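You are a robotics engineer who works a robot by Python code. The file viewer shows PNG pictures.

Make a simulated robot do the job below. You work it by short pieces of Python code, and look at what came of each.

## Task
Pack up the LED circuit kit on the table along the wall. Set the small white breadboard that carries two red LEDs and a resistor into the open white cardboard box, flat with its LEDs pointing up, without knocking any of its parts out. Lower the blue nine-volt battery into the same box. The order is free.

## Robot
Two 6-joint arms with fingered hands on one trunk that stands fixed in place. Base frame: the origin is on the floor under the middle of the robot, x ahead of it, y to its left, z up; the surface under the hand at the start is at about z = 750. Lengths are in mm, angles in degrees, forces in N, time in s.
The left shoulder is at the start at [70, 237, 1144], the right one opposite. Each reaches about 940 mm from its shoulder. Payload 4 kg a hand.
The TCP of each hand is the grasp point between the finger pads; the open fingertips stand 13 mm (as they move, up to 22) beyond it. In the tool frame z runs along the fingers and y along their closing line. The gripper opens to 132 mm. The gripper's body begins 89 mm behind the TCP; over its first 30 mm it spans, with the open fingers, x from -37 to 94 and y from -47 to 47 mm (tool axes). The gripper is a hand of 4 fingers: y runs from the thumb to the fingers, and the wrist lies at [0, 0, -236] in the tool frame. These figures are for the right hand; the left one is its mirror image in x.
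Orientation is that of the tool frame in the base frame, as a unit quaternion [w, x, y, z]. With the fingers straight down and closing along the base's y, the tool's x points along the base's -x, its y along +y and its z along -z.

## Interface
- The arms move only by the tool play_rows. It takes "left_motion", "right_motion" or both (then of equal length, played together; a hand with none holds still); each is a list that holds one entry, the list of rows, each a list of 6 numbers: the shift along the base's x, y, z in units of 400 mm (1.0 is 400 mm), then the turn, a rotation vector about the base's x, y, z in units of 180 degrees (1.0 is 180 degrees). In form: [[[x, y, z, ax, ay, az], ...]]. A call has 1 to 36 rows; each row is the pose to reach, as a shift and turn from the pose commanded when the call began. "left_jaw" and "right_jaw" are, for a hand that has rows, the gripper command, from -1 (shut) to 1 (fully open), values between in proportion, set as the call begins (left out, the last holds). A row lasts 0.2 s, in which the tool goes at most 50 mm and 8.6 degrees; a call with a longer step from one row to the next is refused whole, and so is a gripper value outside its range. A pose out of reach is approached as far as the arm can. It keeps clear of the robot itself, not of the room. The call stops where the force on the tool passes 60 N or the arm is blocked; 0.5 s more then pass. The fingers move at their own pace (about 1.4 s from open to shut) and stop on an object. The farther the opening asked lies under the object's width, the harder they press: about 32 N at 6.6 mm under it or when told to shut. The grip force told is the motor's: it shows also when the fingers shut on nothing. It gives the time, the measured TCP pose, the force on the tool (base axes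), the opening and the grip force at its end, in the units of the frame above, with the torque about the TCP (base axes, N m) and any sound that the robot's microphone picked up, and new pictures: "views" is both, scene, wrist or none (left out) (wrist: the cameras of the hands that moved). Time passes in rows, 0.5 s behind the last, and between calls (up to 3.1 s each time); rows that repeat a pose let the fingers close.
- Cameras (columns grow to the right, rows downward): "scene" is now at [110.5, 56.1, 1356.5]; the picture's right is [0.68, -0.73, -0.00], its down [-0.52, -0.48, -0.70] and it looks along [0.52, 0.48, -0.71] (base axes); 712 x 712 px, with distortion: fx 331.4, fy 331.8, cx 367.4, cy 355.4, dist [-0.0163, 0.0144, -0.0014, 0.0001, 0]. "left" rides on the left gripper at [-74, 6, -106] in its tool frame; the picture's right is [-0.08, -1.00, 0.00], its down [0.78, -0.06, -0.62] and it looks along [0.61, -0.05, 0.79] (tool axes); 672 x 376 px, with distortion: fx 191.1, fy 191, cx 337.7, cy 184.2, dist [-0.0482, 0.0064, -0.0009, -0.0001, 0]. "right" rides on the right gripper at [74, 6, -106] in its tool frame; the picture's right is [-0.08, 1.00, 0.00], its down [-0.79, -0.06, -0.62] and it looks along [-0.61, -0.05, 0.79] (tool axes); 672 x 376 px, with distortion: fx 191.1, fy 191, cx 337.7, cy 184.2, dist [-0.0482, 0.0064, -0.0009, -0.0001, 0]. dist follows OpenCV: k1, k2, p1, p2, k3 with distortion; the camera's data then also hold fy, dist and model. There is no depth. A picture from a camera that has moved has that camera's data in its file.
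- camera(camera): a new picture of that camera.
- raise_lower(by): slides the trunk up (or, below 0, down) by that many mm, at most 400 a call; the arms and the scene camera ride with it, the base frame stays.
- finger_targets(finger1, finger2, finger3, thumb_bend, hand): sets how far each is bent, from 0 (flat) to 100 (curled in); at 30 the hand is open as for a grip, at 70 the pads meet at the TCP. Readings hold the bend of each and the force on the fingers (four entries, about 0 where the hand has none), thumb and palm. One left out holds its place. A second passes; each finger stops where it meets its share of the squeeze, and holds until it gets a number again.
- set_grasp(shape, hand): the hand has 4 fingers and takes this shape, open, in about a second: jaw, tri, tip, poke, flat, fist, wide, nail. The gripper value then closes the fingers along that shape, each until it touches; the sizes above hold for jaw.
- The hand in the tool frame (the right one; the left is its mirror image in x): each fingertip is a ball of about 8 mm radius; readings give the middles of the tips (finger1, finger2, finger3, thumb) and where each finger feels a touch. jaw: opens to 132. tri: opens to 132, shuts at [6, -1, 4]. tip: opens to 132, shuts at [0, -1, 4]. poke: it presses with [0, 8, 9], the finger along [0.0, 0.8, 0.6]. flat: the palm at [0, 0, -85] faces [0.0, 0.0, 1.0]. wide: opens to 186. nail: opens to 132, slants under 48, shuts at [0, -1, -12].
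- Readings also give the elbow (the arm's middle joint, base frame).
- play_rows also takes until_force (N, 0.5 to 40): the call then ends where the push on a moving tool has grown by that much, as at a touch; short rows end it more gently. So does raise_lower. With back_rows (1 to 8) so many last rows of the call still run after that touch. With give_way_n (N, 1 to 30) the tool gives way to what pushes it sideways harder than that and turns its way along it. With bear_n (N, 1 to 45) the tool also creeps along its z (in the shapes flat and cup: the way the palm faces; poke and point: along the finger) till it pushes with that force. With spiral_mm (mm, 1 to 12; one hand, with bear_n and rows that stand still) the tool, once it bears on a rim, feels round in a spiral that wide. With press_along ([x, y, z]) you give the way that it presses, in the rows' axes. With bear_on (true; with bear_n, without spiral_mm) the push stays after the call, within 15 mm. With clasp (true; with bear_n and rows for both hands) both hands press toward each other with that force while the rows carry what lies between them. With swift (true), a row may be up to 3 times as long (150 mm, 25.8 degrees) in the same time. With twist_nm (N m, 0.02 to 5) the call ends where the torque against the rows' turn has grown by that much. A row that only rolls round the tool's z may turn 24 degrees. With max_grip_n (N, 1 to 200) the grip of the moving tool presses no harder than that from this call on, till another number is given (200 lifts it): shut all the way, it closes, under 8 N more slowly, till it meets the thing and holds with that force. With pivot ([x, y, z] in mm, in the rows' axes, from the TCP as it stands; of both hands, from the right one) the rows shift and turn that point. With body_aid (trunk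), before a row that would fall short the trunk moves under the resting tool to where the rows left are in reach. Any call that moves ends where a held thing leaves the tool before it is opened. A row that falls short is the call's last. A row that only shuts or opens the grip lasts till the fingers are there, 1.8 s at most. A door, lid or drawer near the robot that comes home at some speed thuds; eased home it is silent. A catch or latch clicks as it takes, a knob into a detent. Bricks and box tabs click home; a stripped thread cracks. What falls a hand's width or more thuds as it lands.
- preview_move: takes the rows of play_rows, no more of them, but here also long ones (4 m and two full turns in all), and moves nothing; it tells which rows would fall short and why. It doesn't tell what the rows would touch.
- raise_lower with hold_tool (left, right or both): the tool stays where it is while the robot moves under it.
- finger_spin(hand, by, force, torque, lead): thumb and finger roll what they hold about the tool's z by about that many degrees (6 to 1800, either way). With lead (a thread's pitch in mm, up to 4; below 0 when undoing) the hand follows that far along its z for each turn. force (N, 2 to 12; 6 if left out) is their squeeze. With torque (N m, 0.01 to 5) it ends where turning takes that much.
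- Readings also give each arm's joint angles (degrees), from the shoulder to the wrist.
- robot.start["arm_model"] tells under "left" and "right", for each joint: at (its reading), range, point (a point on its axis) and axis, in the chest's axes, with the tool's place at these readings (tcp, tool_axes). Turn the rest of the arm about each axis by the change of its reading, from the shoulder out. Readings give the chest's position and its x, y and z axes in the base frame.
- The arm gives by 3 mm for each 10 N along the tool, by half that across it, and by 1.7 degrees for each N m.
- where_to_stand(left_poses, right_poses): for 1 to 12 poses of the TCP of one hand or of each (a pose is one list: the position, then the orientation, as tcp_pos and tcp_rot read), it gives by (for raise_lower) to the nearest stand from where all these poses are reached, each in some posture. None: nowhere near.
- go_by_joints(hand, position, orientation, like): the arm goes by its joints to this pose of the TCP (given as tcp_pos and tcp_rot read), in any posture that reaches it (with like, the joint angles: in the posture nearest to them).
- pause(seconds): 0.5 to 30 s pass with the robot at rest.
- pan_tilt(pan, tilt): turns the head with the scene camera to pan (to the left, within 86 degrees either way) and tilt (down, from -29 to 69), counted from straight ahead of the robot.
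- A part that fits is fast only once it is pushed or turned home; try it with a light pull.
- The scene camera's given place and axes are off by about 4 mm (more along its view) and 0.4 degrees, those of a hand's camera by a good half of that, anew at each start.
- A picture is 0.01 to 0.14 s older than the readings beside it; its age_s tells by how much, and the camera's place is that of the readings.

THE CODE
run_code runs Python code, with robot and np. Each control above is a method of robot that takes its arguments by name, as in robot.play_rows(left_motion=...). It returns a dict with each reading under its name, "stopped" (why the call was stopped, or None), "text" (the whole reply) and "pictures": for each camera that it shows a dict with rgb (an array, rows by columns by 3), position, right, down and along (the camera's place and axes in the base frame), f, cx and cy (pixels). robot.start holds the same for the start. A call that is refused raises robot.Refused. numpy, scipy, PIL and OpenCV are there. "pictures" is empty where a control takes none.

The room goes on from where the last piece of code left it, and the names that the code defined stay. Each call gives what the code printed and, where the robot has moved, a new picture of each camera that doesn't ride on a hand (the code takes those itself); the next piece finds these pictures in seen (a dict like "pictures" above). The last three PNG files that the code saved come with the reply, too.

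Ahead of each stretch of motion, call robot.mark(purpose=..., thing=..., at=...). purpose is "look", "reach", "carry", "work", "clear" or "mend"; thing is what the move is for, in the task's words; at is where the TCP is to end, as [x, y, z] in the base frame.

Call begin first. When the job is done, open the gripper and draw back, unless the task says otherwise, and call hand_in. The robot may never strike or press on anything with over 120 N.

Request:
begin()

```text
The code runs in /workdir/runs/start0.
clock: 0.0
left_tcp_pos: [437.2, 503.0, 1005.1]
left_tcp_rot: [0.0, -0.001, 1.0, 0.0]
left_contact_force: [-0.4, 0.9, -0.5]
left_ft_torque: [0.01, 0.01, 0.02]
left_finger_gap: 132.0
left_finger_force: 0.0
left_shape: jaw
left_bend: [30.0, 30.0, 30.0, 30.0]
left_finger forces: [0.1, 0.0, 0.1, 0.0, 0.1, 0.0]
left_fingertips: [[-22.9, 74.6, 5.8], [0.0, 74.1, 4.8], [23.4, 73.4, 5.5], [-0.3, -76.3, 4.7]]
left_joint angles: [-0.6, 111.1, 0.0, 107.7, -70.1, 83.1, -73.4]
left_elbow: [102.1, 570.4, 1275.0]
right_tcp_pos: [666.6, 25.5, 1170.6]
right_tcp_rot: [0.0, 0.0, 1.0, 0.0]
right_contact_force: [-0.1, 0.6, -1.0]
right_ft_torque: [0.04, 0.02, -0.02]
right_finger_gap: 131.9
right_finger_force: 0.2
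right_shape: jaw
right_bend: [30.0, 30.0, 30.0, 30.0]
right_finger forces: [0.0, 0.1, 0.0, 0.1, 0.0, 0.0]
right_fingertips: [[22.6, 74.5, 5.0], [0.4, 74.4, 5.4], [-23.0, 74.5, 4.8], [0.1, -74.6, 3.2]]
right_joint angles: [110.8, -21.9, 0.0, 5.9, 8.4, -115.1, -65.8]
right_elbow: [367.4, -105.1, 1289.3]
trunk travel left (down, up): [-627.0, 313.0]
chest position: [0.5, -0.4, 1142.9]
chest axes: [[1.0, 0.0003, -0.0003], [-0.0003, 1.0, -0.0002], [0.0003, 0.0002, 1.0]]
head pan, tilt: [42.9, 45.3]
at 0 s; pictures: scene
```

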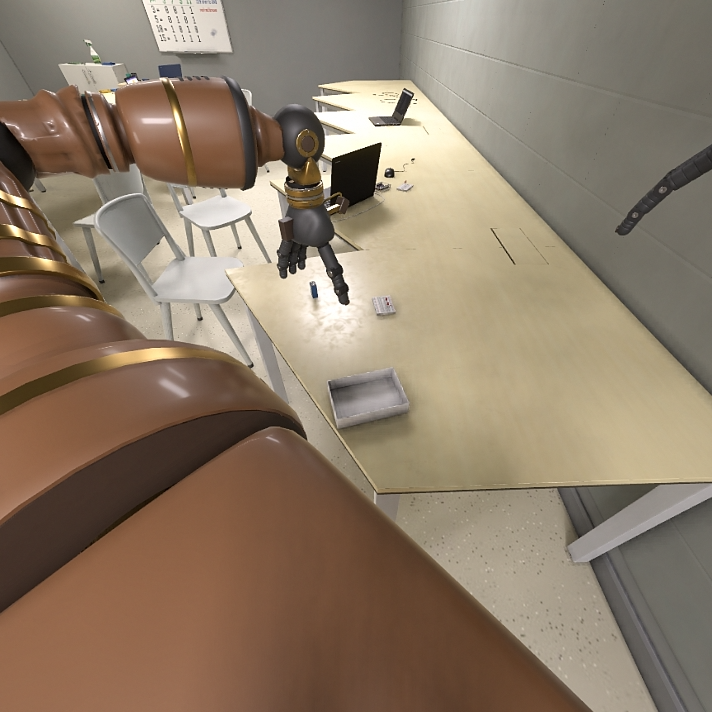

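```python
import numpy as np, cv2
from PIL import Image
print(robot.start.keys())
print(robot.start['arm_model'])
P={}
for c in ['scene','left','right']:
    r=robot.camera(camera=c)
    p=r['pictures'][c]; P[c]=p
    print(c,{k:v for k,v in p.items() if k!='rgb'})
im=Image.fromarray(P['scene']['rgb'])
im.crop((270,250,450,450)).resize((1080,1200),Image.BICUBIC).save('s.png')
Image.fromarray(P['left']['rgb']).resize((1344,752),Image.BICUBIC).save('l.png')
Image.fromarray(P['right']['rgb']).resize((1344,752),Image.BICUBIC).save('r.png')
```

```text
dict_keys(['stopped', 'text', 'clock', 'left_tcp_pos', 'left_tcp_rot', 'left_contact_force', 'left_ft_torque', 'left_finger_gap', 'left_finger_force', 'left_shape', 'left_bend', 'left_finger forces', 'left_fingertips', 'left_joint angles', 'left_elbow', 'right_tcp_pos', 'right_tcp_rot', 'right_contact_force', 'right_ft_torque', 'right_finger_gap', 'right_finger_force', 'right_shape', 'right_bend', 'right_finger forces', 'right_fingertips', 'right_joint angles', 'right_elbow', 'trunk travel left (down, up)', 'chest position', 'chest axes', 'head pan, tilt', 'pictures', 'arm_model'])
{'left': {'at': [-0.62, 111.06, 0.0, 107.71, -70.06, 83.14, -73.39], 'range': [[-66.0, 170.0], [-23.0, 147.0], [0.0, 0.0], [2.0, 144.0], [-164.0, 164.0], [-115.0, 115.0], [-172.0, 172.0]], 'point': [[69.6, 163.6, 0.3], [69.6, 236.5, 0.3], [70.0, 336.9, 39.0], [102.2, 571.0, 128.8], [215.9, 567.7, 126.4], [436.9, 501.8, 98.7], [436.9, 501.8, 43.7]], 'axis': [[0.0, -1.0, -0.0002], [0.9999, 0.0, -0.0104], [0.0, 0.0, 0.0], [-0.0097, 0.3594, -0.9331], [-0.9514, 0.2839, 0.1193], [0.286, 0.9582, 0.0006], [-0.0003, -0.0006, 1.0]], 'slides': [False, False, False, False, False, False, False], 'tcp': [437.0, 501.9, -137.7], 'tool_axes': [[-1.0, 0.0001, -0.0003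], [0.0001, 1.0, 0.0006], [0.0003, 0.0006, -1.0]]}, 'right': {'at': [110.83, -21.94, 0.0, 5.93, 8.44, -115.13, -65.76], 'range': [[-66.0, 170.0], [-23.0, 147.0], [0.0, 0.0], [2.0, 144.0], [-164.0, 164.0], [-115.0, 115.0], [-172.0, 172.0]], 'point': [[69.6, -164.0, 0.3], [69.6, -236.9, 0.2], [162.8, -196.7, 35.7], [369.2, -103.0, 147.8], [473.3, -61.2, 166.2], [665.0, 25.1, 265.0], [665.0, 25.1, 210.0]], 'axis': [[0.0, -1.0, -0.0002], [0.3559, 0.0002, -0.9345], [0.0, 0.0, 0.0], [0.3492, -0.9276, 0.1328], [0.8254, 0.3716, 0.4249], [0.4105, -0.9118, -0.0001], [0.0003, 0.0002, -1.0]], 'slides': [False, False, False, False, False, False, False], 'tcp': [665.1, 25.2, 28.6], 'tool_axes': [[-1.0, 0.0, -0.0003], [0.0, 1.0, 0.0002], [0.0003, 0.0002, -1.0]]}}
scene {'position': array([ 110.5,   56.1, 1356.5]), 'right': array([ 6.811e-01, -7.322e-01, -1.000e-04]), 'down': array([-0.5204, -0.484 , -0.7035]), 'along': array([ 0.515 ,  0.4792, -0.7107]), 'f': 331.4, 'cx': 367.4, 'cy': 355.4, 'fy': 331.8, 'dist': array([-0.0163,  0.0144, -0.0014,  0.0001,  0.    ]), 'model': 'radial', 'age_s': 0.019}
left {'position': array([ 511.1,  508.5, 1109.7]), 'right': array([ 7.70e-02, -9.97e-01,  6.00e-04]), 'down': array([-0.7854, -0.0603,  0.6161]), 'along': array([-0.6142, -0.0479, -0.7877]), 'f': 191.1, 'cx': 337.7, 'cy': 184.2, 'fy': 191.0, 'dist': array([-0.0482,  0.0064, -0.0009, -0.0001,  0.    ]), 'model': 'radial', 'age_s': 0.02}
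right {'position': array([ 591.4,   31.4, 1277.5]), 'right': array([7.68e-02, 9.97e-01, 6.00e-04]), 'down': array([ 0.7847, -0.0608,  0.6168]), 'along': array([ 0.615 , -0.0469, -0.7872]), 'f': 191.1, 'cx': 337.7, 'cy': 184.2, 'fy': 191.0, 'dist': array([-0.0482,  0.0064, -0.0009, -0.0001,  0.    ]), 'model': 'radial', 'age_s': 0.051}
at 0 s; pictures: s.png, l.png, r.png
```

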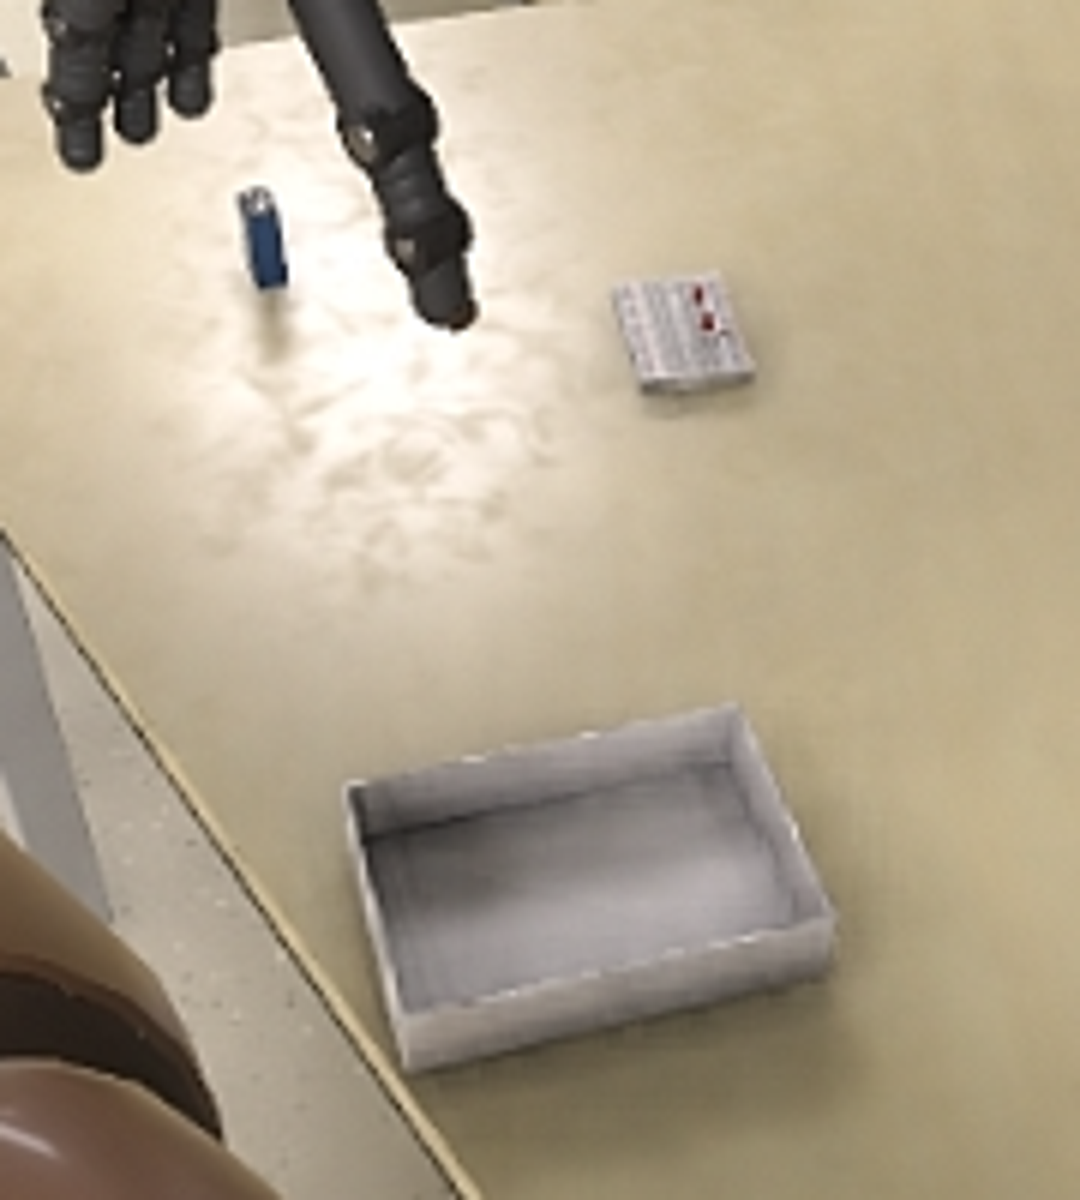

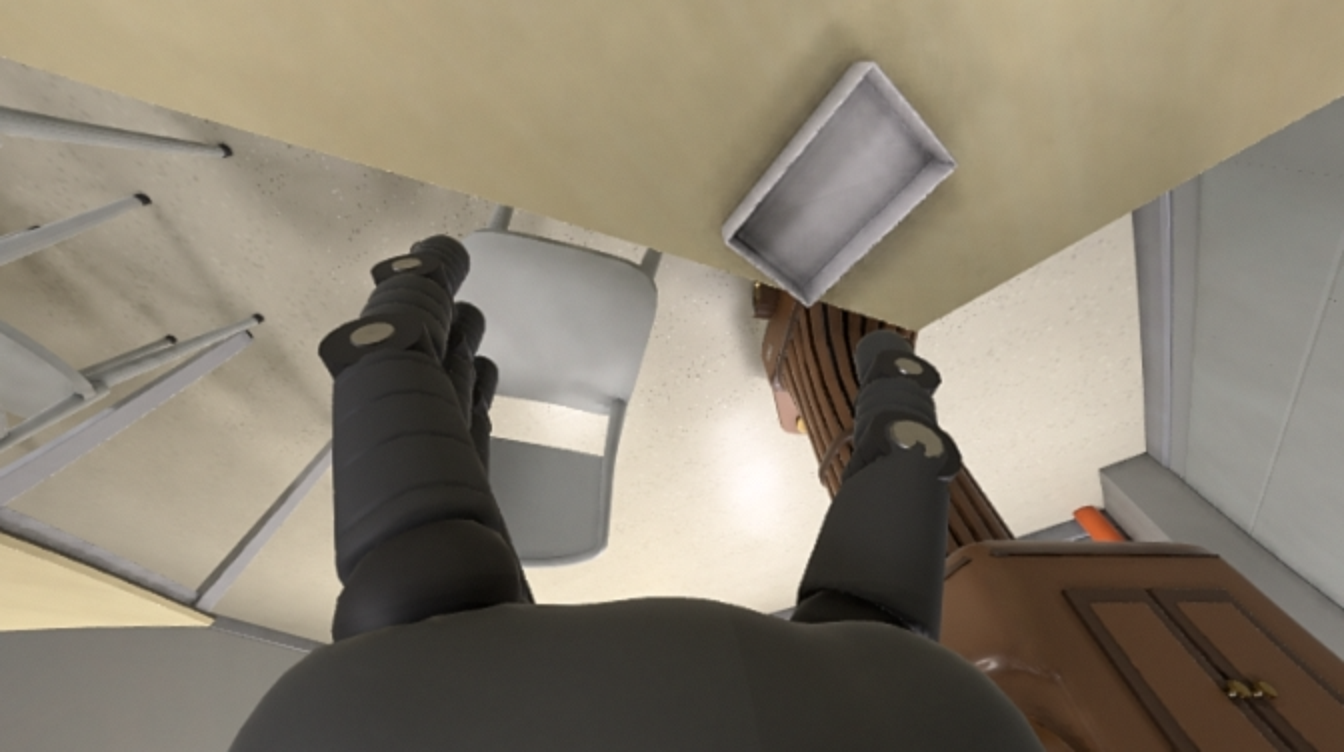

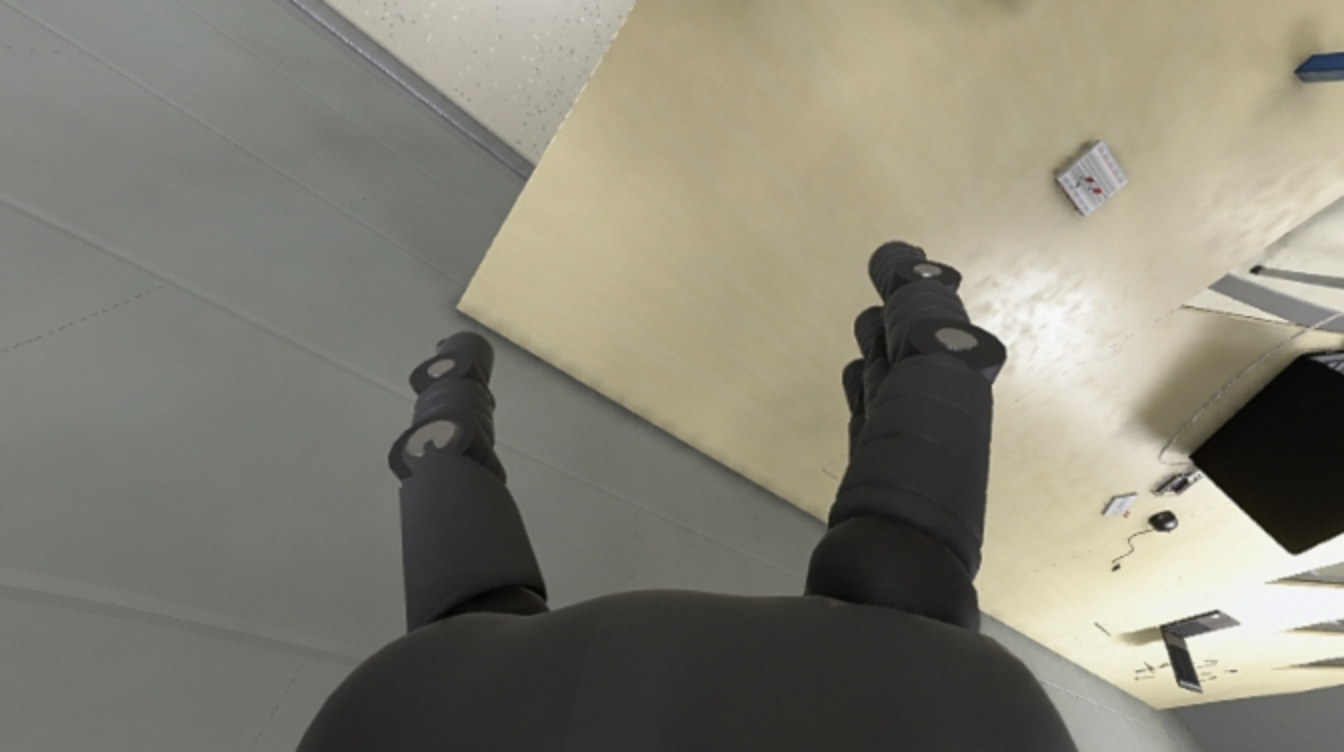

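```python
def K(p): return np.array([[p['f'],0,p['cx']],[0,p['fy'],p['cy']],[0,0,1.]])
def Rm(p):
    R=np.array([p['right'],p['down'],p['along']],float)
    u,s,vt=np.linalg.svd(R); return u@vt
def ray(p,uv):
    x=cv2.undistortPointsIter(np.array([[uv]],float),K(p),np.array(p['dist'],float),None,None,(3,100,1e-9))[0,0]
    d=Rm(p).T@np.array([x[0],x[1],1]); return np.array(p['position'],float),d/np.linalg.norm(d)
def onz(p,uv,z):
    o,d=ray(p,uv); return o+d*(z-o[2])/d[2]
def proj(p,X):
    X=np.atleast_2d(np.array(X,float))
    Xc=(X-np.array(p['position']))@Rm(p).T
    return cv2.projectPoints(Xc,np.zeros(3),np.zeros(3),K(p),np.array(p['dist'],float))[0][:,0]
def tri(obs):
    A=np.zeros((3,3));b=np.zeros(3);rs=[]
    for p,uv in obs:
        o,d=ray(p,uv);M=np.eye(3)-np.outer(d,d);A+=M;b+=M@o;rs.append((o,M))
    X=np.linalg.solve(A,b)
    return X,[round(float(np.linalg.norm(M@(X-o))),1) for o,M in rs]
def zoom(p,box,s,name,pts=None,grid=10):
    x0,y0,x1,y1=box
    im=cv2.resize(p['rgb'][y0:y1,x0:x1],None,fx=s,fy=s,interpolation=cv2.INTER_CUBIC).copy()
    if grid:
      for x in range((x0//grid+1)*grid,x1,grid):
        X=int((x-x0+.5)*s); cv2.line(im,(X,0),(X,10),(255,0,0),1); cv2.putText(im,str(x),(X-12,22),0,0.4,(255,0,0),1)
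      for y in range((y0//grid+1)*grid,y1,grid):
        Y=int((y-y0+.5)*s); cv2.line(im,(0,Y),(10,Y),(255,0,0),1); cv2.putText(im,str(y),(12,Y+4),0,0.4,(255,0,0),1)
    if pts is not None:
        for u,v in pts: cv2.circle(im,(int((u-x0+.5)*s),int((v-y0+.5)*s)),3,(0,200,0),-1)
    Image.fromarray(im).save(name)
np.set_printoptions(precision=1,suppress=True)
zoom(P['scene'],(300,270,410,330),12,'a.png')
zoom(P['right'],(515,55,585,120),14,'b.png')
zoom(P['right'],(622,5,672,60),14,'c.png')
S=lambda x,y:(270+x/6-.5,250+y/6-.5)
L=lambda x,y:(x/2-.5,y/2-.5)
for n,s,l in [('A',S(347,785),L(724,235)),('B',S(737,703),L(866,60)),('C',S(836,915),L(958,165)),('D',S(396,1013),L(808,306))]:
    print(n,tri([(P['scene'],s),(P['left'],l)]))
print('table corner',tri([(P['scene'],(376,491)),(P['left'],L(919,330))]))
```

```text
A (array([405.8, 457.8, 781.3]), [1.8, 1.8])
B (array([536.2, 377. , 781.2]), [4.0, 4.0])
C (array([479.2, 282.8, 785.4]), [3.2, 3.2])
D (array([346.3, 367.4, 785.2]), [2.0, 2.0])
table corner (array([305.5, 215.7, 746.5]), [0.1, 0.1])
at 0 s; pictures: a.png, b.png, c.png
```

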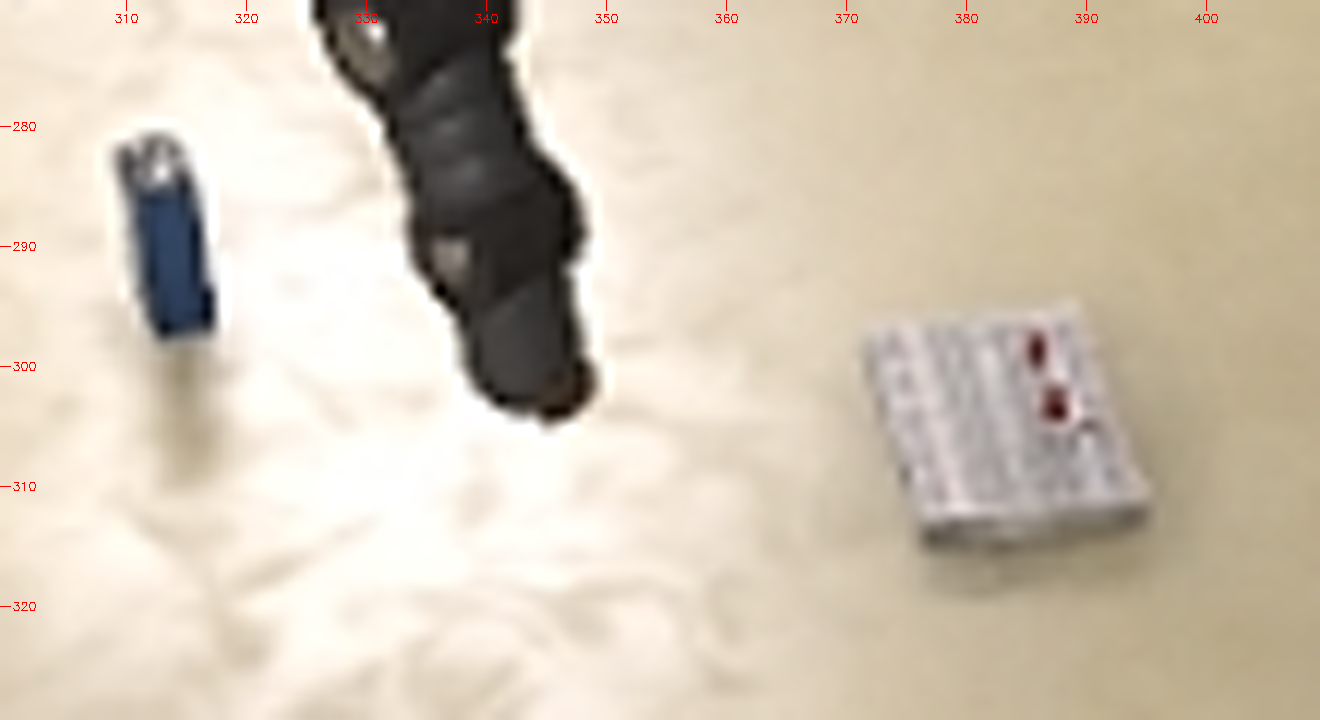

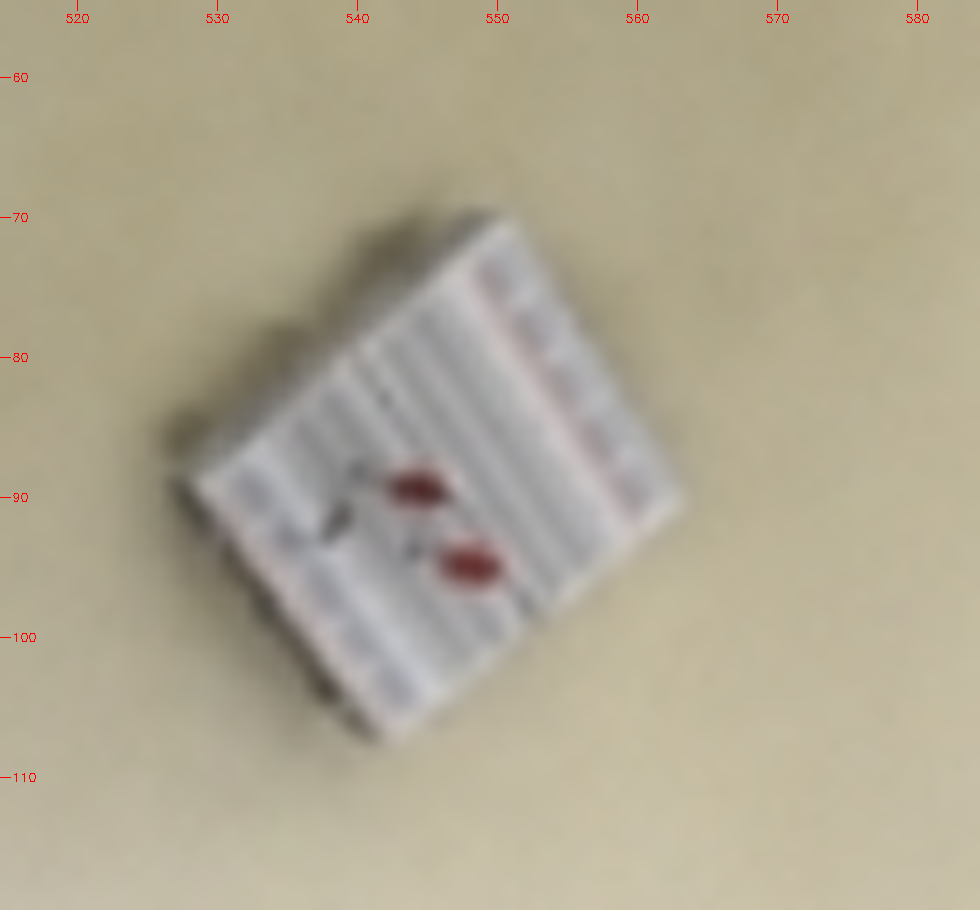

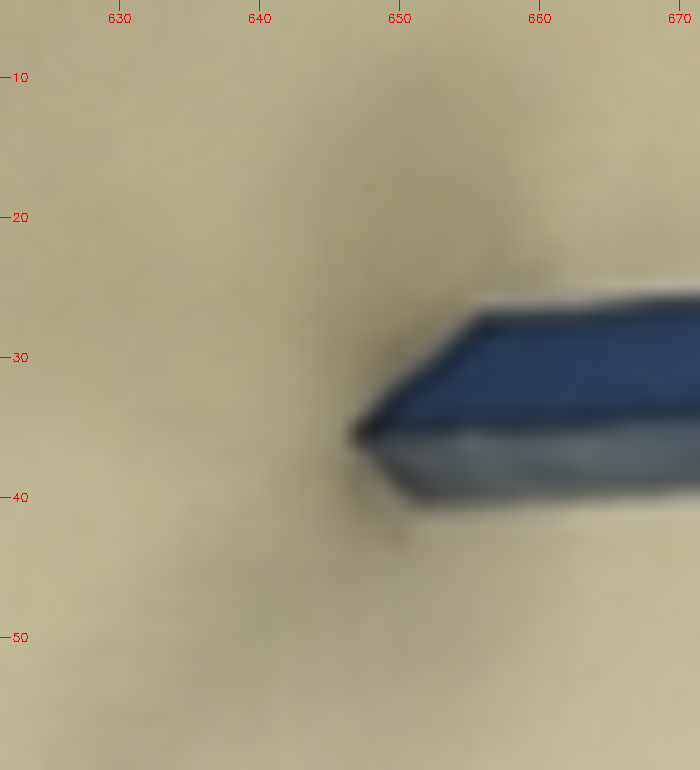

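```python
sc,rr,ll=P['scene'],P['right'],P['left']
bb=[((371.3,296.8),(563.6,90.2)),((389,294.8),(542.5,107.6)),((395.4,311.2),(528.3,88.7)),((376.2,313),(550.8,69.7))]
for s,r in bb:
    print(tri([(sc,s),(rr,r)]), onz(sc,s,758), onz(rr,r,758))
print('led',tri([(sc,(385.9,298.6)),(rr,(548,95))]),tri([(sc,(387.5,303.2)),(rr,(544.3,89.4))]))
for z in (746,750):
  print('bat scene',[onz(sc,u,z) for u in [(312.5,297.7),(317.5,297.2)]])
  print('bat right',[onz(rr,u,z) for u in [(655.8,26.8),(646.3,35.5),(651,40.5)]])
  print('bat top',[onz(sc,u,z+46) for u in [(309,282),(314,280.5),(315.5,284.5),(310.5,285.5)]])
print('table corner far',tri([(sc,(376,491)),(ll,L(919,330))]))
zoom(P['scene'],(315,355,425,440),11,'a.png')
zoom(P['left'],(350,20,490,165),8,'b.png')
zoom(P['scene'],(360,160,430,205),14,'c.png')
```

```text
(array([731.7, 616.3, 761.4]), [3.0, 3.0]) [738.  623.5 758. ] [731.6 615.6 758. ]
(array([774.2, 581.6, 763.2]), [3.2, 3.2]) [783.2 590.5 758. ] [774.7 582.5 758. ]
(array([722.5, 513.4, 765.4]), [3.4, 3.4]) [733.1 523.4 758. ] [723.3 515.7 758. ]
(array([681.2, 550.9, 762.9]), [3.1, 3.1]) [688.5 558.9 758. ] [681.3 551.5 758. ]
led (array([737.2, 563. , 777.6]), [3.2, 3.2]) (array([722.8, 544.6, 778.1]), [3.1, 3.1])
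bat scene [array([621.7, 766.6, 746. ]), array([634.1, 757.1, 746. ])]
bat right [array([610.8, 756.3, 746. ]), array([625.1, 750.4, 746. ]), array([635.7, 770.6, 746. ])]
bat top [array([629.3, 783.7, 792. ]), array([645.2, 778.8, 792. ]), array([633.9, 758.6, 792. ]), array([620. , 765.6, 792. ])]
bat scene [array([618.3, 761.9, 750. ]), array([630.7, 752.5, 750. ])]
bat right [array([610.7, 750.8, 750. ]), array([624.9, 745. , 750. ]), array([635.4, 765.1, 750. ])]
bat top [array([625.6, 778.5, 796. ]), array([641.4, 773.7, 796. ]), array([630.2, 753.6, 796. ]), array([616.4, 760.6, 796. ])]
table corner far (array([305.5, 215.7, 746.5]), [0.1, 0.1])
at 0 s; pictures: a.png, b.png, c.png
```

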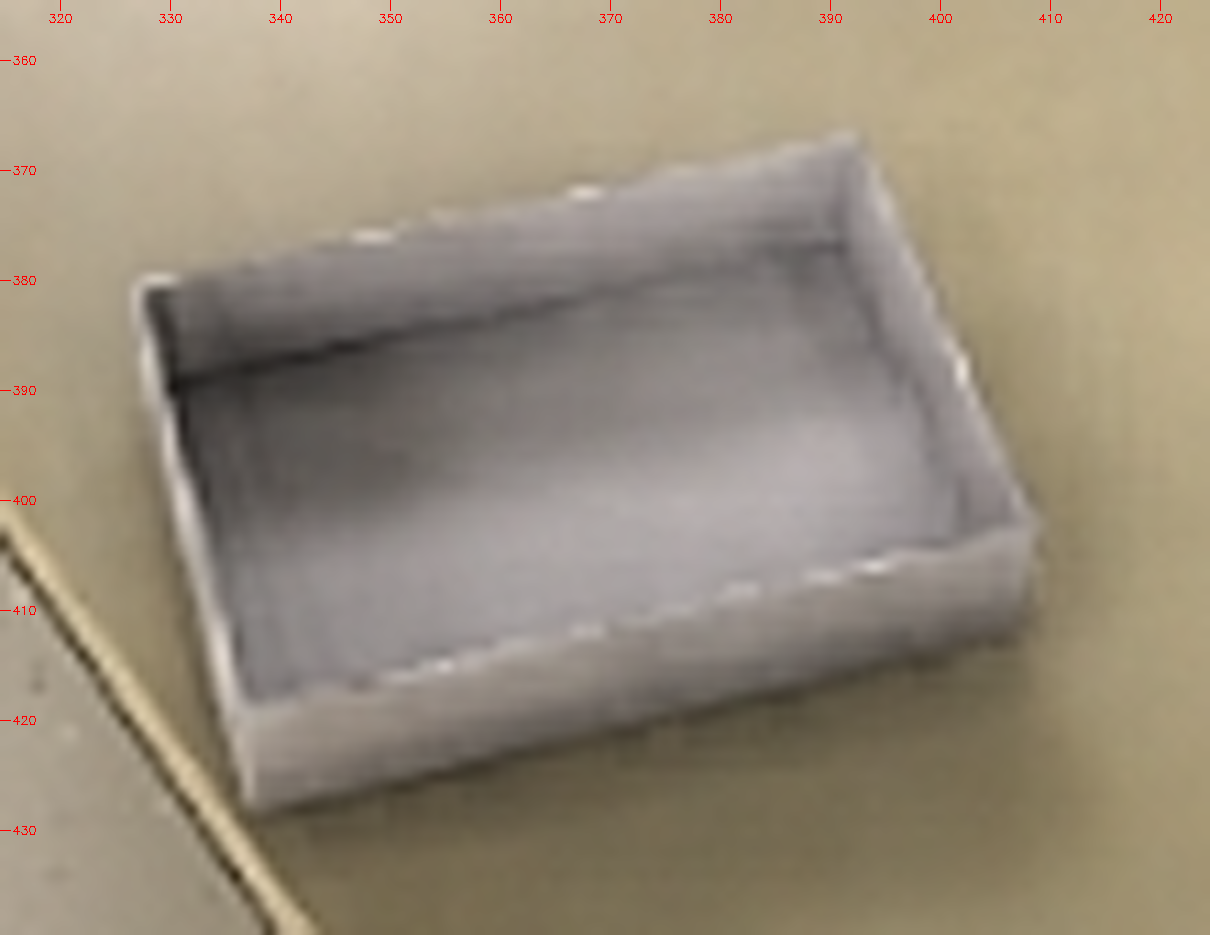

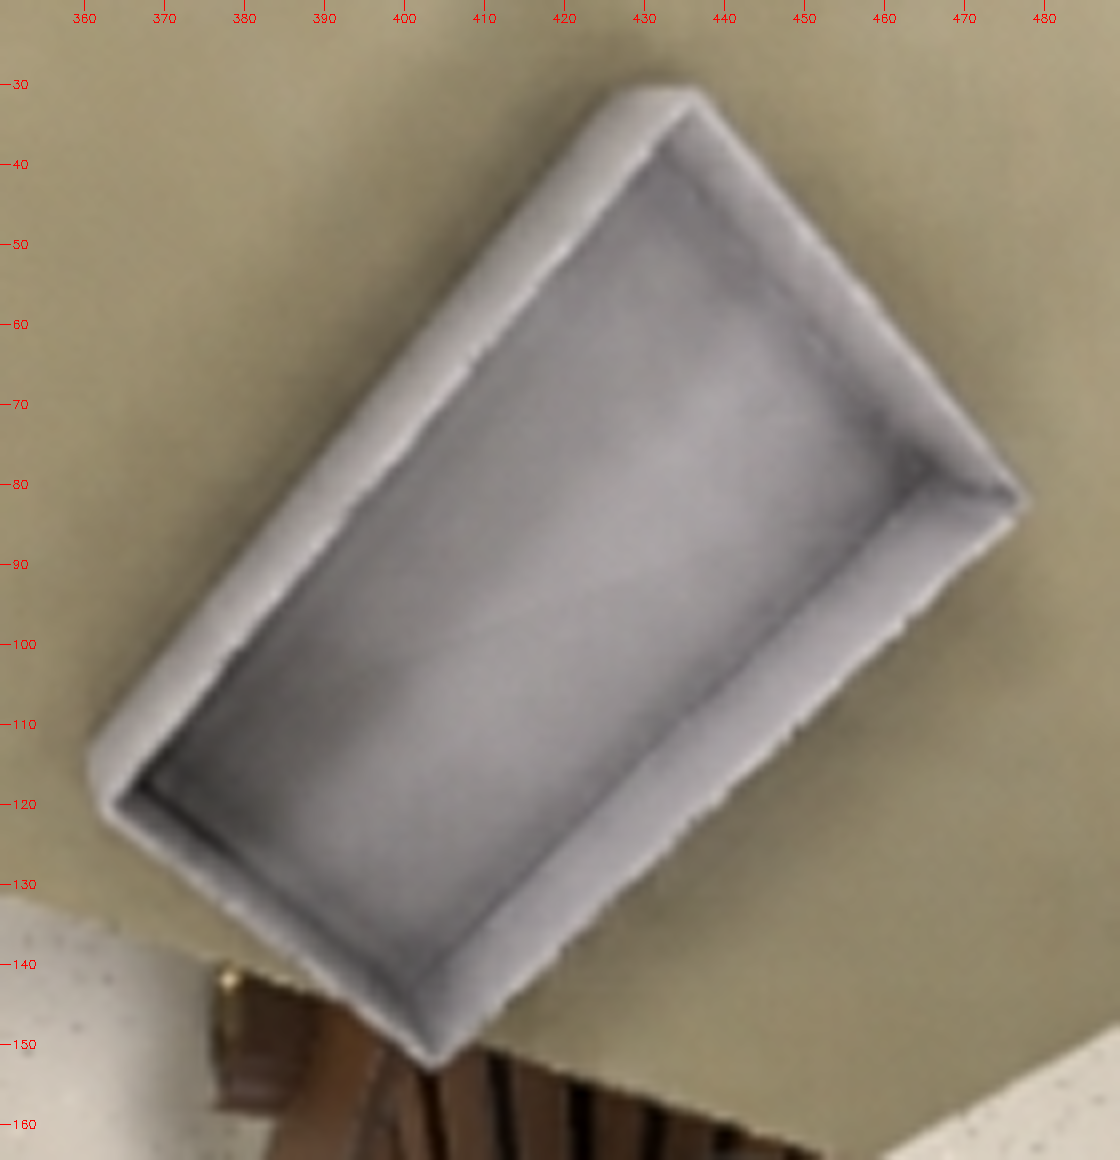

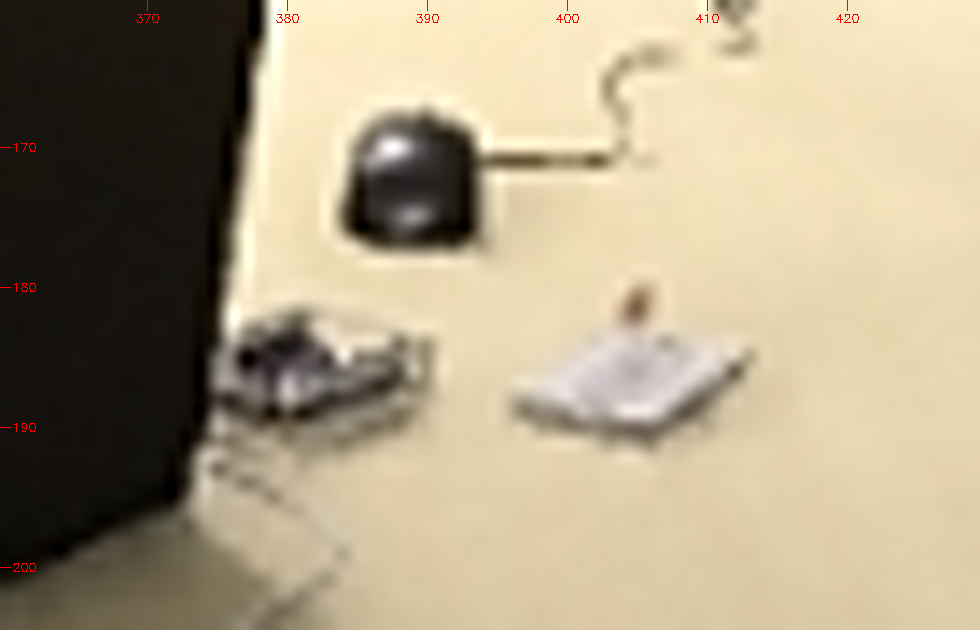

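```python
from scipy.spatial.transform import Rotation as Rot
from scipy.optimize import least_squares
AM=robot.start['arm_model']['left']
chest0=np.array(robot.start['chest position'])
def fk(q,chest=chest0):
    R=np.eye(3);t=np.zeros(3);pts=[]
    for i in range(7):
        a=np.array(AM['axis'][i]);p=np.array(AM['point'][i])
        pts.append(R@p+t+chest)
        if np.linalg.norm(a)<.5: continue
        Ri=Rot.from_rotvec(a/np.linalg.norm(a)*np.radians(q[i]-AM['at'][i])).as_matrix()
        t=t+R@(p-Ri@p);R=R@Ri
    return R@np.array(AM['tcp'])+t+chest,R@np.array(AM['tool_axes']).T,pts
idx=[0,1,3,4,5,6]
def ik(X,R,q0=None,chest=chest0):
    q0=np.array(AM['at'] if q0 is None else q0,float)
    lo=np.array([AM['range'][i][0] for i in idx]);hi=np.array([AM['range'][i][1] for i in idx])
    def f(v):
        q=q0.copy();q[idx]=v;x,r,_=fk(q,chest)
        return np.r_[x-X,300*Rot.from_matrix(r@R.T).as_rotvec()]
    s=least_squares(f,np.clip(q0[idx],lo+.1,hi-.1),bounds=(lo,hi));q=q0.copy();q[idx]=s.x
    return q,np.linalg.norm(s.fun)
R0=np.diag([-1.,1,-1])
def ori(yaw,tilt):
    # yaw: heading of the camera side; tilt: fingers lean toward that heading
    return Rot.from_euler('z',yaw,degrees=True).as_matrix()@Rot.from_euler('y',-tilt,degrees=True).as_matrix()@R0
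def quat(R):
    x,y,z,w=Rot.from_matrix(R).as_quat();return [w,x,y,z]
print(ori(52,20)[:,2]*100)
for dz in (0,-80,-150):
  ch=chest0+[0,0,dz]
  for nm,X,yaw,ts in [('bb',[723,560,770],52,(13,16,20,25)),('bbbox',[430,375,772],58,(13,20,25)),('bat',[620,755,790],65,(20,25,30,35)),('batbox',[480,345,792],58,(25,30,35))]:
    for t in ts:
        q,e=ik(np.array(X,float),ori(yaw,t),chest=ch)
        print(dz,nm,t,q,round(e,1),'elbow',fk(q,ch)[2][3])
```

```text
[ 21.1  27.  -94. ]
0 bb 13 [-66.  147.    0.   64.8 -25.2  30.5 -51.2] 70.2 elbow [ 357.4  431.3 1237.1]
0 bb 16 [-66.  147.    0.   66.  -29.1  27.8 -47.8] 66.9 elbow [ 357.4  431.3 1237.1]
0 bb 20 [-66.  147.    0.   67.6 -35.8  24.1 -41.8] 63.6 elbow [ 357.4  431.3 1237.1]
0 bb 25 [-66.  147.    0.   69.9 -48.1  19.8 -30.2] 61.3 elbow [ 357.4  431.3 1237.1]
0 bbbox 13 [ -48.   147.     0.   126.5 -111.7   29.6   51.6] 4.0 elbow [ 314.4  431.3 1321.1]
0 bbbox 20 [ -48.7  147.     0.   130.2 -125.8   36.1   65.3] 16.0 elbow [ 316.6  431.3 1318.1]
0 bbbox 25 [ -49.7  147.     0.   132.4 -133.1   41.5   72.2] 25.0 elbow [ 319.5  431.3 1314. ]
0 bat 20 [-66.  132.5   0.   56.4 -41.2  33.7 -42.3] 42.5 elbow [ 304.1  500.3 1213.3]
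0 bat 25 [-66.  132.9   0.   58.7 -50.3  30.  -33.4] 34.9 elbow [ 305.8  498.5 1214.1]
0 bat 30 [-66.  133.3   0.   61.2 -62.4  27.  -21.6] 29.0 elbow [ 307.4  496.9 1214.8]
0 bat 35 [-66.  133.6   0.   64.  -77.5  25.3  -6.7] 25.2 elbow [ 308.7  495.6 1215.4]
0 batbox 25 [ -44.9  147.     0.   129.3 -127.1   35.2   64.6] 59.9 elbow [ 304.4  431.3 1334.2]
0 batbox 30 [ -45.8  147.     0.   131.4 -134.3   40.5   71. ] 68.5 elbow [ 307.3  431.3 1330.5]
0 batbox 35 [ -47.   147.     0.   133.3 -140.1   46.2   75.9] 77.3 elbow [ 311.3  431.3 1325.4]
-80 bb 13 [-64.6 147.    0.   56.1 -19.1  41.9 -58.1] 51.2 elbow [ 354.9  431.3 1164.3]
-80 bb 16 [-63.1 147.    0.   59.5 -23.8  37.8 -54.2] 49.9 elbow [ 352.3  431.3 1171.4]
-80 bb 20 [-61.5 147.    0.   63.7 -31.3  32.9 -47.7] 48.7 elbow [ 349.1  431.3 1179.4]
-80 bb 25 [-59.9 147.    0.   68.4 -43.4  27.5 -36.6] 47.8 elbow [ 345.8  431.3 1187.1]
-80 bbbox 13 [-33.1 144.2   0.  130.5 -93.1  36.6  33.2] 0.0 elbow [ 254.7  446.  1289.7]
-80 bbbox 20 [ -34.1  147.     0.   134.3 -106.7   38.9   48.4] 6.4 elbow [ 264.5  431.3 1294.6]
-80 bbbox 25 [ -34.8  147.     0.   136.9 -115.6   42.8   56.8] 15.0 elbow [ 267.2  431.3 1292.3]
-80 bat 20 [-66.  135.2   0.   44.9 -32.7  46.3 -50.7] 10.6 elbow [ 315.   488.8 1138.2]
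-80 bat 25 [-66.  135.8   0.   47.2 -38.5  42.1 -45.1] 0.1 elbow [ 317.3  486.2 1139.2]
-80 bat 30 [-62.6 135.    0.   54.4 -52.1  36.5 -33.4] 0.0 elbow [ 309.6  489.4 1152.2]
-80 bat 35 [-60.5 134.5   0.   60.2 -67.4  32.9 -19.5] 0.0 elbow [ 304.   491.8 1160. ]
-80 batbox 25 [ -31.3  147.     0.   132.5 -108.4   37.3   47.6] 52.0 elbow [ 252.9  431.3 1303.9]
-80 batbox 30 [ -31.9  147.     0.   135.  -117.4   41.3   55.7] 60.1 elbow [ 255.5  431.3 1301.9]
-80 batbox 35 [ -33.   147.     0.   137.2 -125.1   45.9   62.4] 68.3 elbow [ 259.8  431.3 1298.5]
-150 bb 13 [-57.5 147.    0.   56.8 -22.7  47.9 -56.3] 48.8 elbow [ 340.4  431.3 1128.4]
-150 bb 16 [-56.  147.    0.   60.2 -27.1  44.1 -52.7] 47.3 elbow [ 336.7  431.3 1135.6]
-150 bb 20 [-54.2 147.    0.   64.5 -33.9  39.3 -46.9] 45.6 elbow [ 332.2  431.3 1143.8]
-150 bb 25 [-52.4 147.    0.   69.5 -44.2  34.1 -37.7] 44.1 elbow [ 327.3  431.3 1151.9]
-150 bbbox 13 [-20.4 142.9   0.  131.5 -78.7  43.8  19.7] 0.0 elbow [ 198.8  452.4 1250.3]
-150 bbbox 20 [-21.2 147.    0.  135.5 -89.7  42.8  32.5] 3.7 elbow [ 207.8  431.3 1262.3]
-150 bbbox 25 [-21.4 147.    0.  138.3 -98.8  45.   41.1] 11.8 elbow [ 208.7  431.3 1261.8]
-150 bat 20 [-62.8 136.4   0.   38.4 -31.3  56.2 -54.2] 0.0 elbow [ 315.1  483.4 1083.9]
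-150 bat 25 [-57.2 135.3   0.   48.4 -42.9  48.7 -45.3] 0.0 elbow [ 301.1  488.3 1105. ]
-150 bat 30 [-53.4 134.3   0.   56.  -55.2  43.4 -35. ] 0.0 elbow [ 289.8  492.5 1117.5]
-150 bat 35 [-50.9 133.5   0.   62.1 -68.4  39.9 -23.5] 0.0 elbow [ 281.1  496.1 1124.9]
-150 batbox 25 [-19.5 147.    0.  133.2 -92.   40.5  32.1] 50.7 elbow [ 199.9  431.3 1266.1]
-150 batbox 30 [ -19.7  147.     0.   135.9 -101.5   42.9   40.5] 58.2 elbow [ 200.9  431.3 1265.7]
-150 batbox 35 [ -20.4  147.     0.   138.5 -110.2   46.2   48.1] 65.7 elbow [ 203.9  431.3 1264.2]
at 0 s; pictures: none, as the robot has not moved
```

```python
rng=np.random.default_rng(0)
def allik(X,R,chest=chest0,n=25):
    out=[]
    for k in range(n):
        q0=np.array([rng.uniform(*r) for r in AM['range']])
        q,e=ik(np.array(X,float),R,q0,chest)
        if e<.5 and not any(np.abs(q-o).max()<2 for o in out): out.append(q)
    return out
for dz in (0,-150):
  ch=chest0+[0,0,dz]
  for nm,X,yaw,ts in [('start',[437,503,1005+dz],0,(0,)),('bb',[723,560,770],52,(14,20)),('bbbox',[430,375,772],58,(14,20)),('bat',[620,755,790],65,(22,30)),('batbox',[480,345,792],58,(22,30))]:
    for t in ts:
        ss=allik(X,ori(yaw,t),ch)
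        if not ss: print(dz,nm,t,'none')
        for q in ss: print(dz,nm,t,q,'elbow',fk(q,ch)[2][3])
def pose(X,yaw,t): return list(map(float,X))+list(map(float,quat(ori(yaw,t))))
for ps in ([pose([723,560,770],52,20)],[pose([723,560,770],52,14)],[pose([723,560,770],52,20),pose([430,375,772],58,20),pose([620,755,790],65,28),pose([480,345,792],58,28)]):
    print(robot.where_to_stand(left_poses=ps)['text'])
```

```text
0 start 0 [ -0.3 110.5   0.  107.6 -70.4  83.7 -73.5] elbow [ 101.9  571.8 1268.6]
0 start 0 [ -0.3 110.5   0.  107.6 109.5 -83.7 106.5] elbow [ 101.9  571.8 1268.6]
0 bb 14 [ 61.   24.6   0.   29.7   4.4 -80.9 121.2] elbow [ 370.4  385.1 1012.5]
0 bb 20 [ 52.9  24.4   0.   43.2   3.4 -81.9 124.2] elbow [349.5 384.4 971.7]
0 bbbox 14 none
0 bbbox 20 none
0 bat 22 [ 53.5  41.7   0.   34.1  11.8 -76.  122.4] elbow [ 303.8  474.7 1009.3]
0 bat 30 [ 42.8  42.5   0.   48.3  11.5 -74.8 129.1] elbow [272.6 478.4 970.8]
0 batbox 22 none
0 batbox 30 [  6.6   2.6   0.  125.4 155.4 113.2 -45.5] elbow [142.7 252.7 791.2]
0 batbox 30 [   6.6    2.6    0.   125.4  -24.6 -113.2  134.5] elbow [142.7 252.7 791.2]
-150 start 0 [ -0.3 110.5   0.  107.6 -70.4  83.7 -73.5] elbow [ 101.9  571.8 1118.6]
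-150 start 0 [ -0.3 110.5   0.  107.6 109.5 -83.7 106.5] elbow [ 101.9  571.8 1118.6]
-150 bb 14 [ 68.5  26.    0.   41.    2.6 -99.1 119.3] elbow [381.4 393.1 904.3]
-150 bb 20 [ 62.1  26.    0.   52.    1.9 -99.1 121.1] elbow [369.5 393.2 870.1]
-150 bbbox 14 [-20.5 143.7   0.  132.1 -80.1  43.4  21.5] elbow [ 200.6  448.2 1252.9]
-150 bbbox 14 [ -20.5  143.7    0.   132.1   99.9  -43.4 -158.5] elbow [ 200.6  448.2 1252.9]
-150 bbbox 20 none
-150 bat 22 [-60.3 135.9   0.   42.8 -35.9  52.9 -50.8] elbow [ 309.2  485.5 1093.8]
-150 bat 22 [ 63.8  44.1   0.   42.8   8.  -93.1 119. ] elbow [314.9 485.5 907.6]
-150 bat 22 [-60.3 135.9   0.   42.8 144.  -52.9 129.2] elbow [ 309.2  485.5 1093.8]
-150 bat 30 [-53.4 134.3   0.   56.  124.8 -43.4 145. ] elbow [ 289.8  492.5 1117.5]
-150 bat 30 [ 53.7  45.7   0.   56.    9.9 -91.5 124.1] elbow [290.5 492.5 870.3]
-150 bat 30 [-53.4 134.3   0.   56.  -55.2  43.4 -35. ] elbow [ 289.8  492.5 1117.5]
-150 batbox 22 none
-150 batbox 30 none
by: -100.0
by: None
by: None
at 0 s; pictures: scene
```

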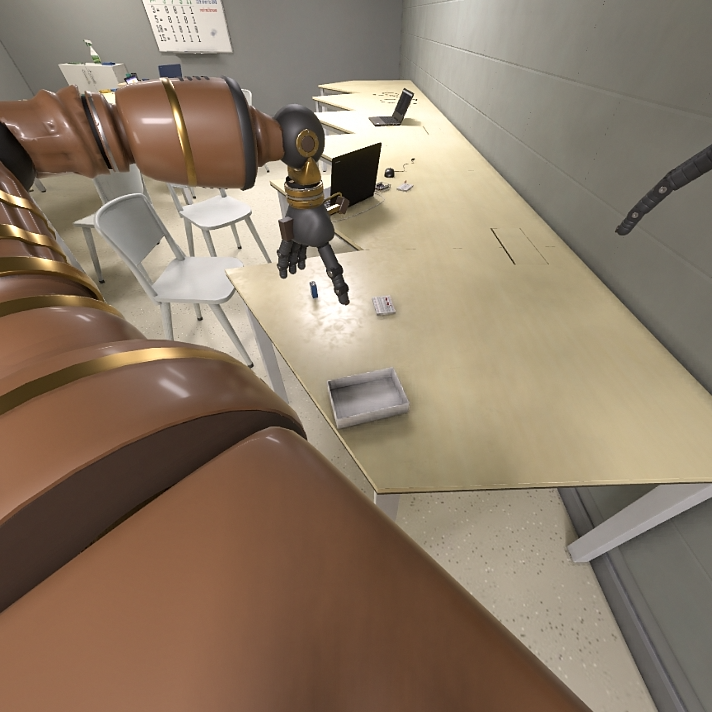

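```python
def Rq(q): return Rot.from_quat([q[1],q[2],q[3],q[0]]).as_matrix()
cur={'X':np.array(robot.start['left_tcp_pos']),'R':Rq(robot.start['left_tcp_rot'])}
def row(X,R,X0=None,Ra=None):
    X0=cur['X'] if X0 is None else X0; Ra=cur['R'] if Ra is None else Ra
    return [float(v) for v in np.r_[(np.array(X)-X0)/400,Rot.from_matrix(R@Ra.T).as_rotvec()/np.pi]]
for X,yaw,t in [([723,560,770],52,14),([723,560,770],52,17),([723,560,770],52,20),([723,560,770],52,25),([620,755,790],65,22),([620,755,790],65,28),([430,375,772],58,20),([723,560,770],-38,32)]:
    r=robot.preview_move(left_motion=[[row(X,ori(yaw,t))]])
    print(X,yaw,t,r['text'],'\n')
for X,yaw,t in [([430,375,772],58,17),([430,375,772],58,22),([480,345,792],58,28),([620,755,790],65,28),([620,755,790],65,32),([723,560,770],52,25),([723,560,770],52,17)]:
    print(X,yaw,t,robot.where_to_stand(left_poses=[pose(X,yaw,t)])['text'])
```

```text
[723, 560, 770] 52 14 left hand would fall short: row 1 (row 1: joint 2 at its end (1 is at the shoulder); short by 110.0 mm and 15.0 degrees; another posture of the arm reaches the last pose; with body_aid the robot looks for a place from which the rows are in reach)
left fingertips at the last pose, as now bent (base frame): [[679.0, 623.0, 772.0], [666.0, 606.0, 766.0], [652.0, 588.0, 760.0], [783.0, 513.0, 767.0]] 

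[723, 560, 770] 52 17 left hand would fall short: row 1 (row 1: joint 2 at its end (1 is at the shoulder); short by 106.0 mm and 16.0 degrees; another posture of the arm reaches the last pose; with body_aid the robot looks for a place from which the rows are in reach)
left fingertips at the last pose, as now bent (base frame): [[679.0, 623.0, 773.0], [666.0, 606.0, 766.0], [652.0, 589.0, 759.0], [784.0, 513.0, 767.0]] 

[723, 560, 770] 52 20 left hand would fall short: row 1 (row 1: joint 2 at its end (1 is at the shoulder); short by 106.0 mm and 16.0 degrees; another posture of the arm reaches the last pose; with body_aid the robot looks for a place from which the rows are in reach)
left fingertips at the last pose, as now bent (base frame): [[679.0, 623.0, 774.0], [666.0, 606.0, 766.0], [653.0, 589.0, 758.0], [784.0, 513.0, 767.0]] 

[723, 560, 770] 52 25 left hand would fall short: row 1 (row 1: joint 2 at its end (1 is at the shoulder); short by 102.0 mm and 15.0 degrees; another posture of the arm reaches the last pose; with body_aid the robot looks for a place from which the rows are in reach)
left fingertips at the last pose, as now bent (base frame): [[679.0, 623.0, 776.0], [666.0, 606.0, 766.0], [653.0, 590.0, 757.0], [784.0, 514.0, 767.0]] 

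[620, 755, 790] 65 22 left hand would fall short: row 1 (row 1: joint 1 at its end (1 is at the shoulder); short by 46.0 mm and 8.0 degrees; another posture of the arm reaches the last pose; with body_aid the robot looks for a place from which the rows are in reach)
left fingertips at the last pose, as now bent (base frame): [[563.0, 807.0, 795.0], [554.0, 787.0, 786.0], [545.0, 768.0, 778.0], [690.0, 723.0, 787.0]] 

[620, 755, 790] 65 28 left hand would fall short: row 1 (row 1: joint 1 at its end (1 is at the shoulder); short by 33.0 mm and 6.0 degrees; another posture of the arm reaches the last pose; with body_aid the robot looks for a place from which the rows are in reach)
left fingertips at the last pose, as now bent (base frame): [[563.0, 806.0, 797.0], [554.0, 788.0, 787.0], [545.0, 769.0, 776.0], [690.0, 724.0, 787.0]] 

[430, 375, 772] 58 20 left hand would fall short: row 1 (row 1: joint 2 at its end (1 is at the shoulder); short by 23.0 mm and 5.0 degrees; the last pose is in reach with the trunk moved by 50.0 mm; with body_aid the robot looks for a place from which the rows are in reach)
left fingertips at the last pose, as now bent (base frame): [[380.0, 433.0, 776.0], [368.0, 415.0, 768.0], [357.0, 397.0, 760.0], [495.0, 335.0, 769.0]] 

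[723, 560, 770] -38 32 left hand would fall short: row 1 (row 1: joint 1 at its end (1 is at the shoulder); short by 77.0 mm and 10.0 degrees; another posture of the arm reaches the last pose; with body_aid the robot looks for a place from which the rows are in reach)
left fingertips at the last pose, as now bent (base frame): [[786.0, 604.0, 779.0], [771.0, 616.0, 767.0], [755.0, 628.0, 755.0], [678.0, 498.0, 767.0]] 

[430, 375, 772] 58 17 by: -100.0
[430, 375, 772] 58 22 by: 100.0
[480, 345, 792] 58 28 by: 0.0
[620, 755, 790] 65 28 by: -100.0
[620, 755, 790] 65 32 by: -100.0
[723, 560, 770] 52 25 by: -100.0
[723, 560, 770] 52 17 by: None
at 0 s; pictures: scene
```

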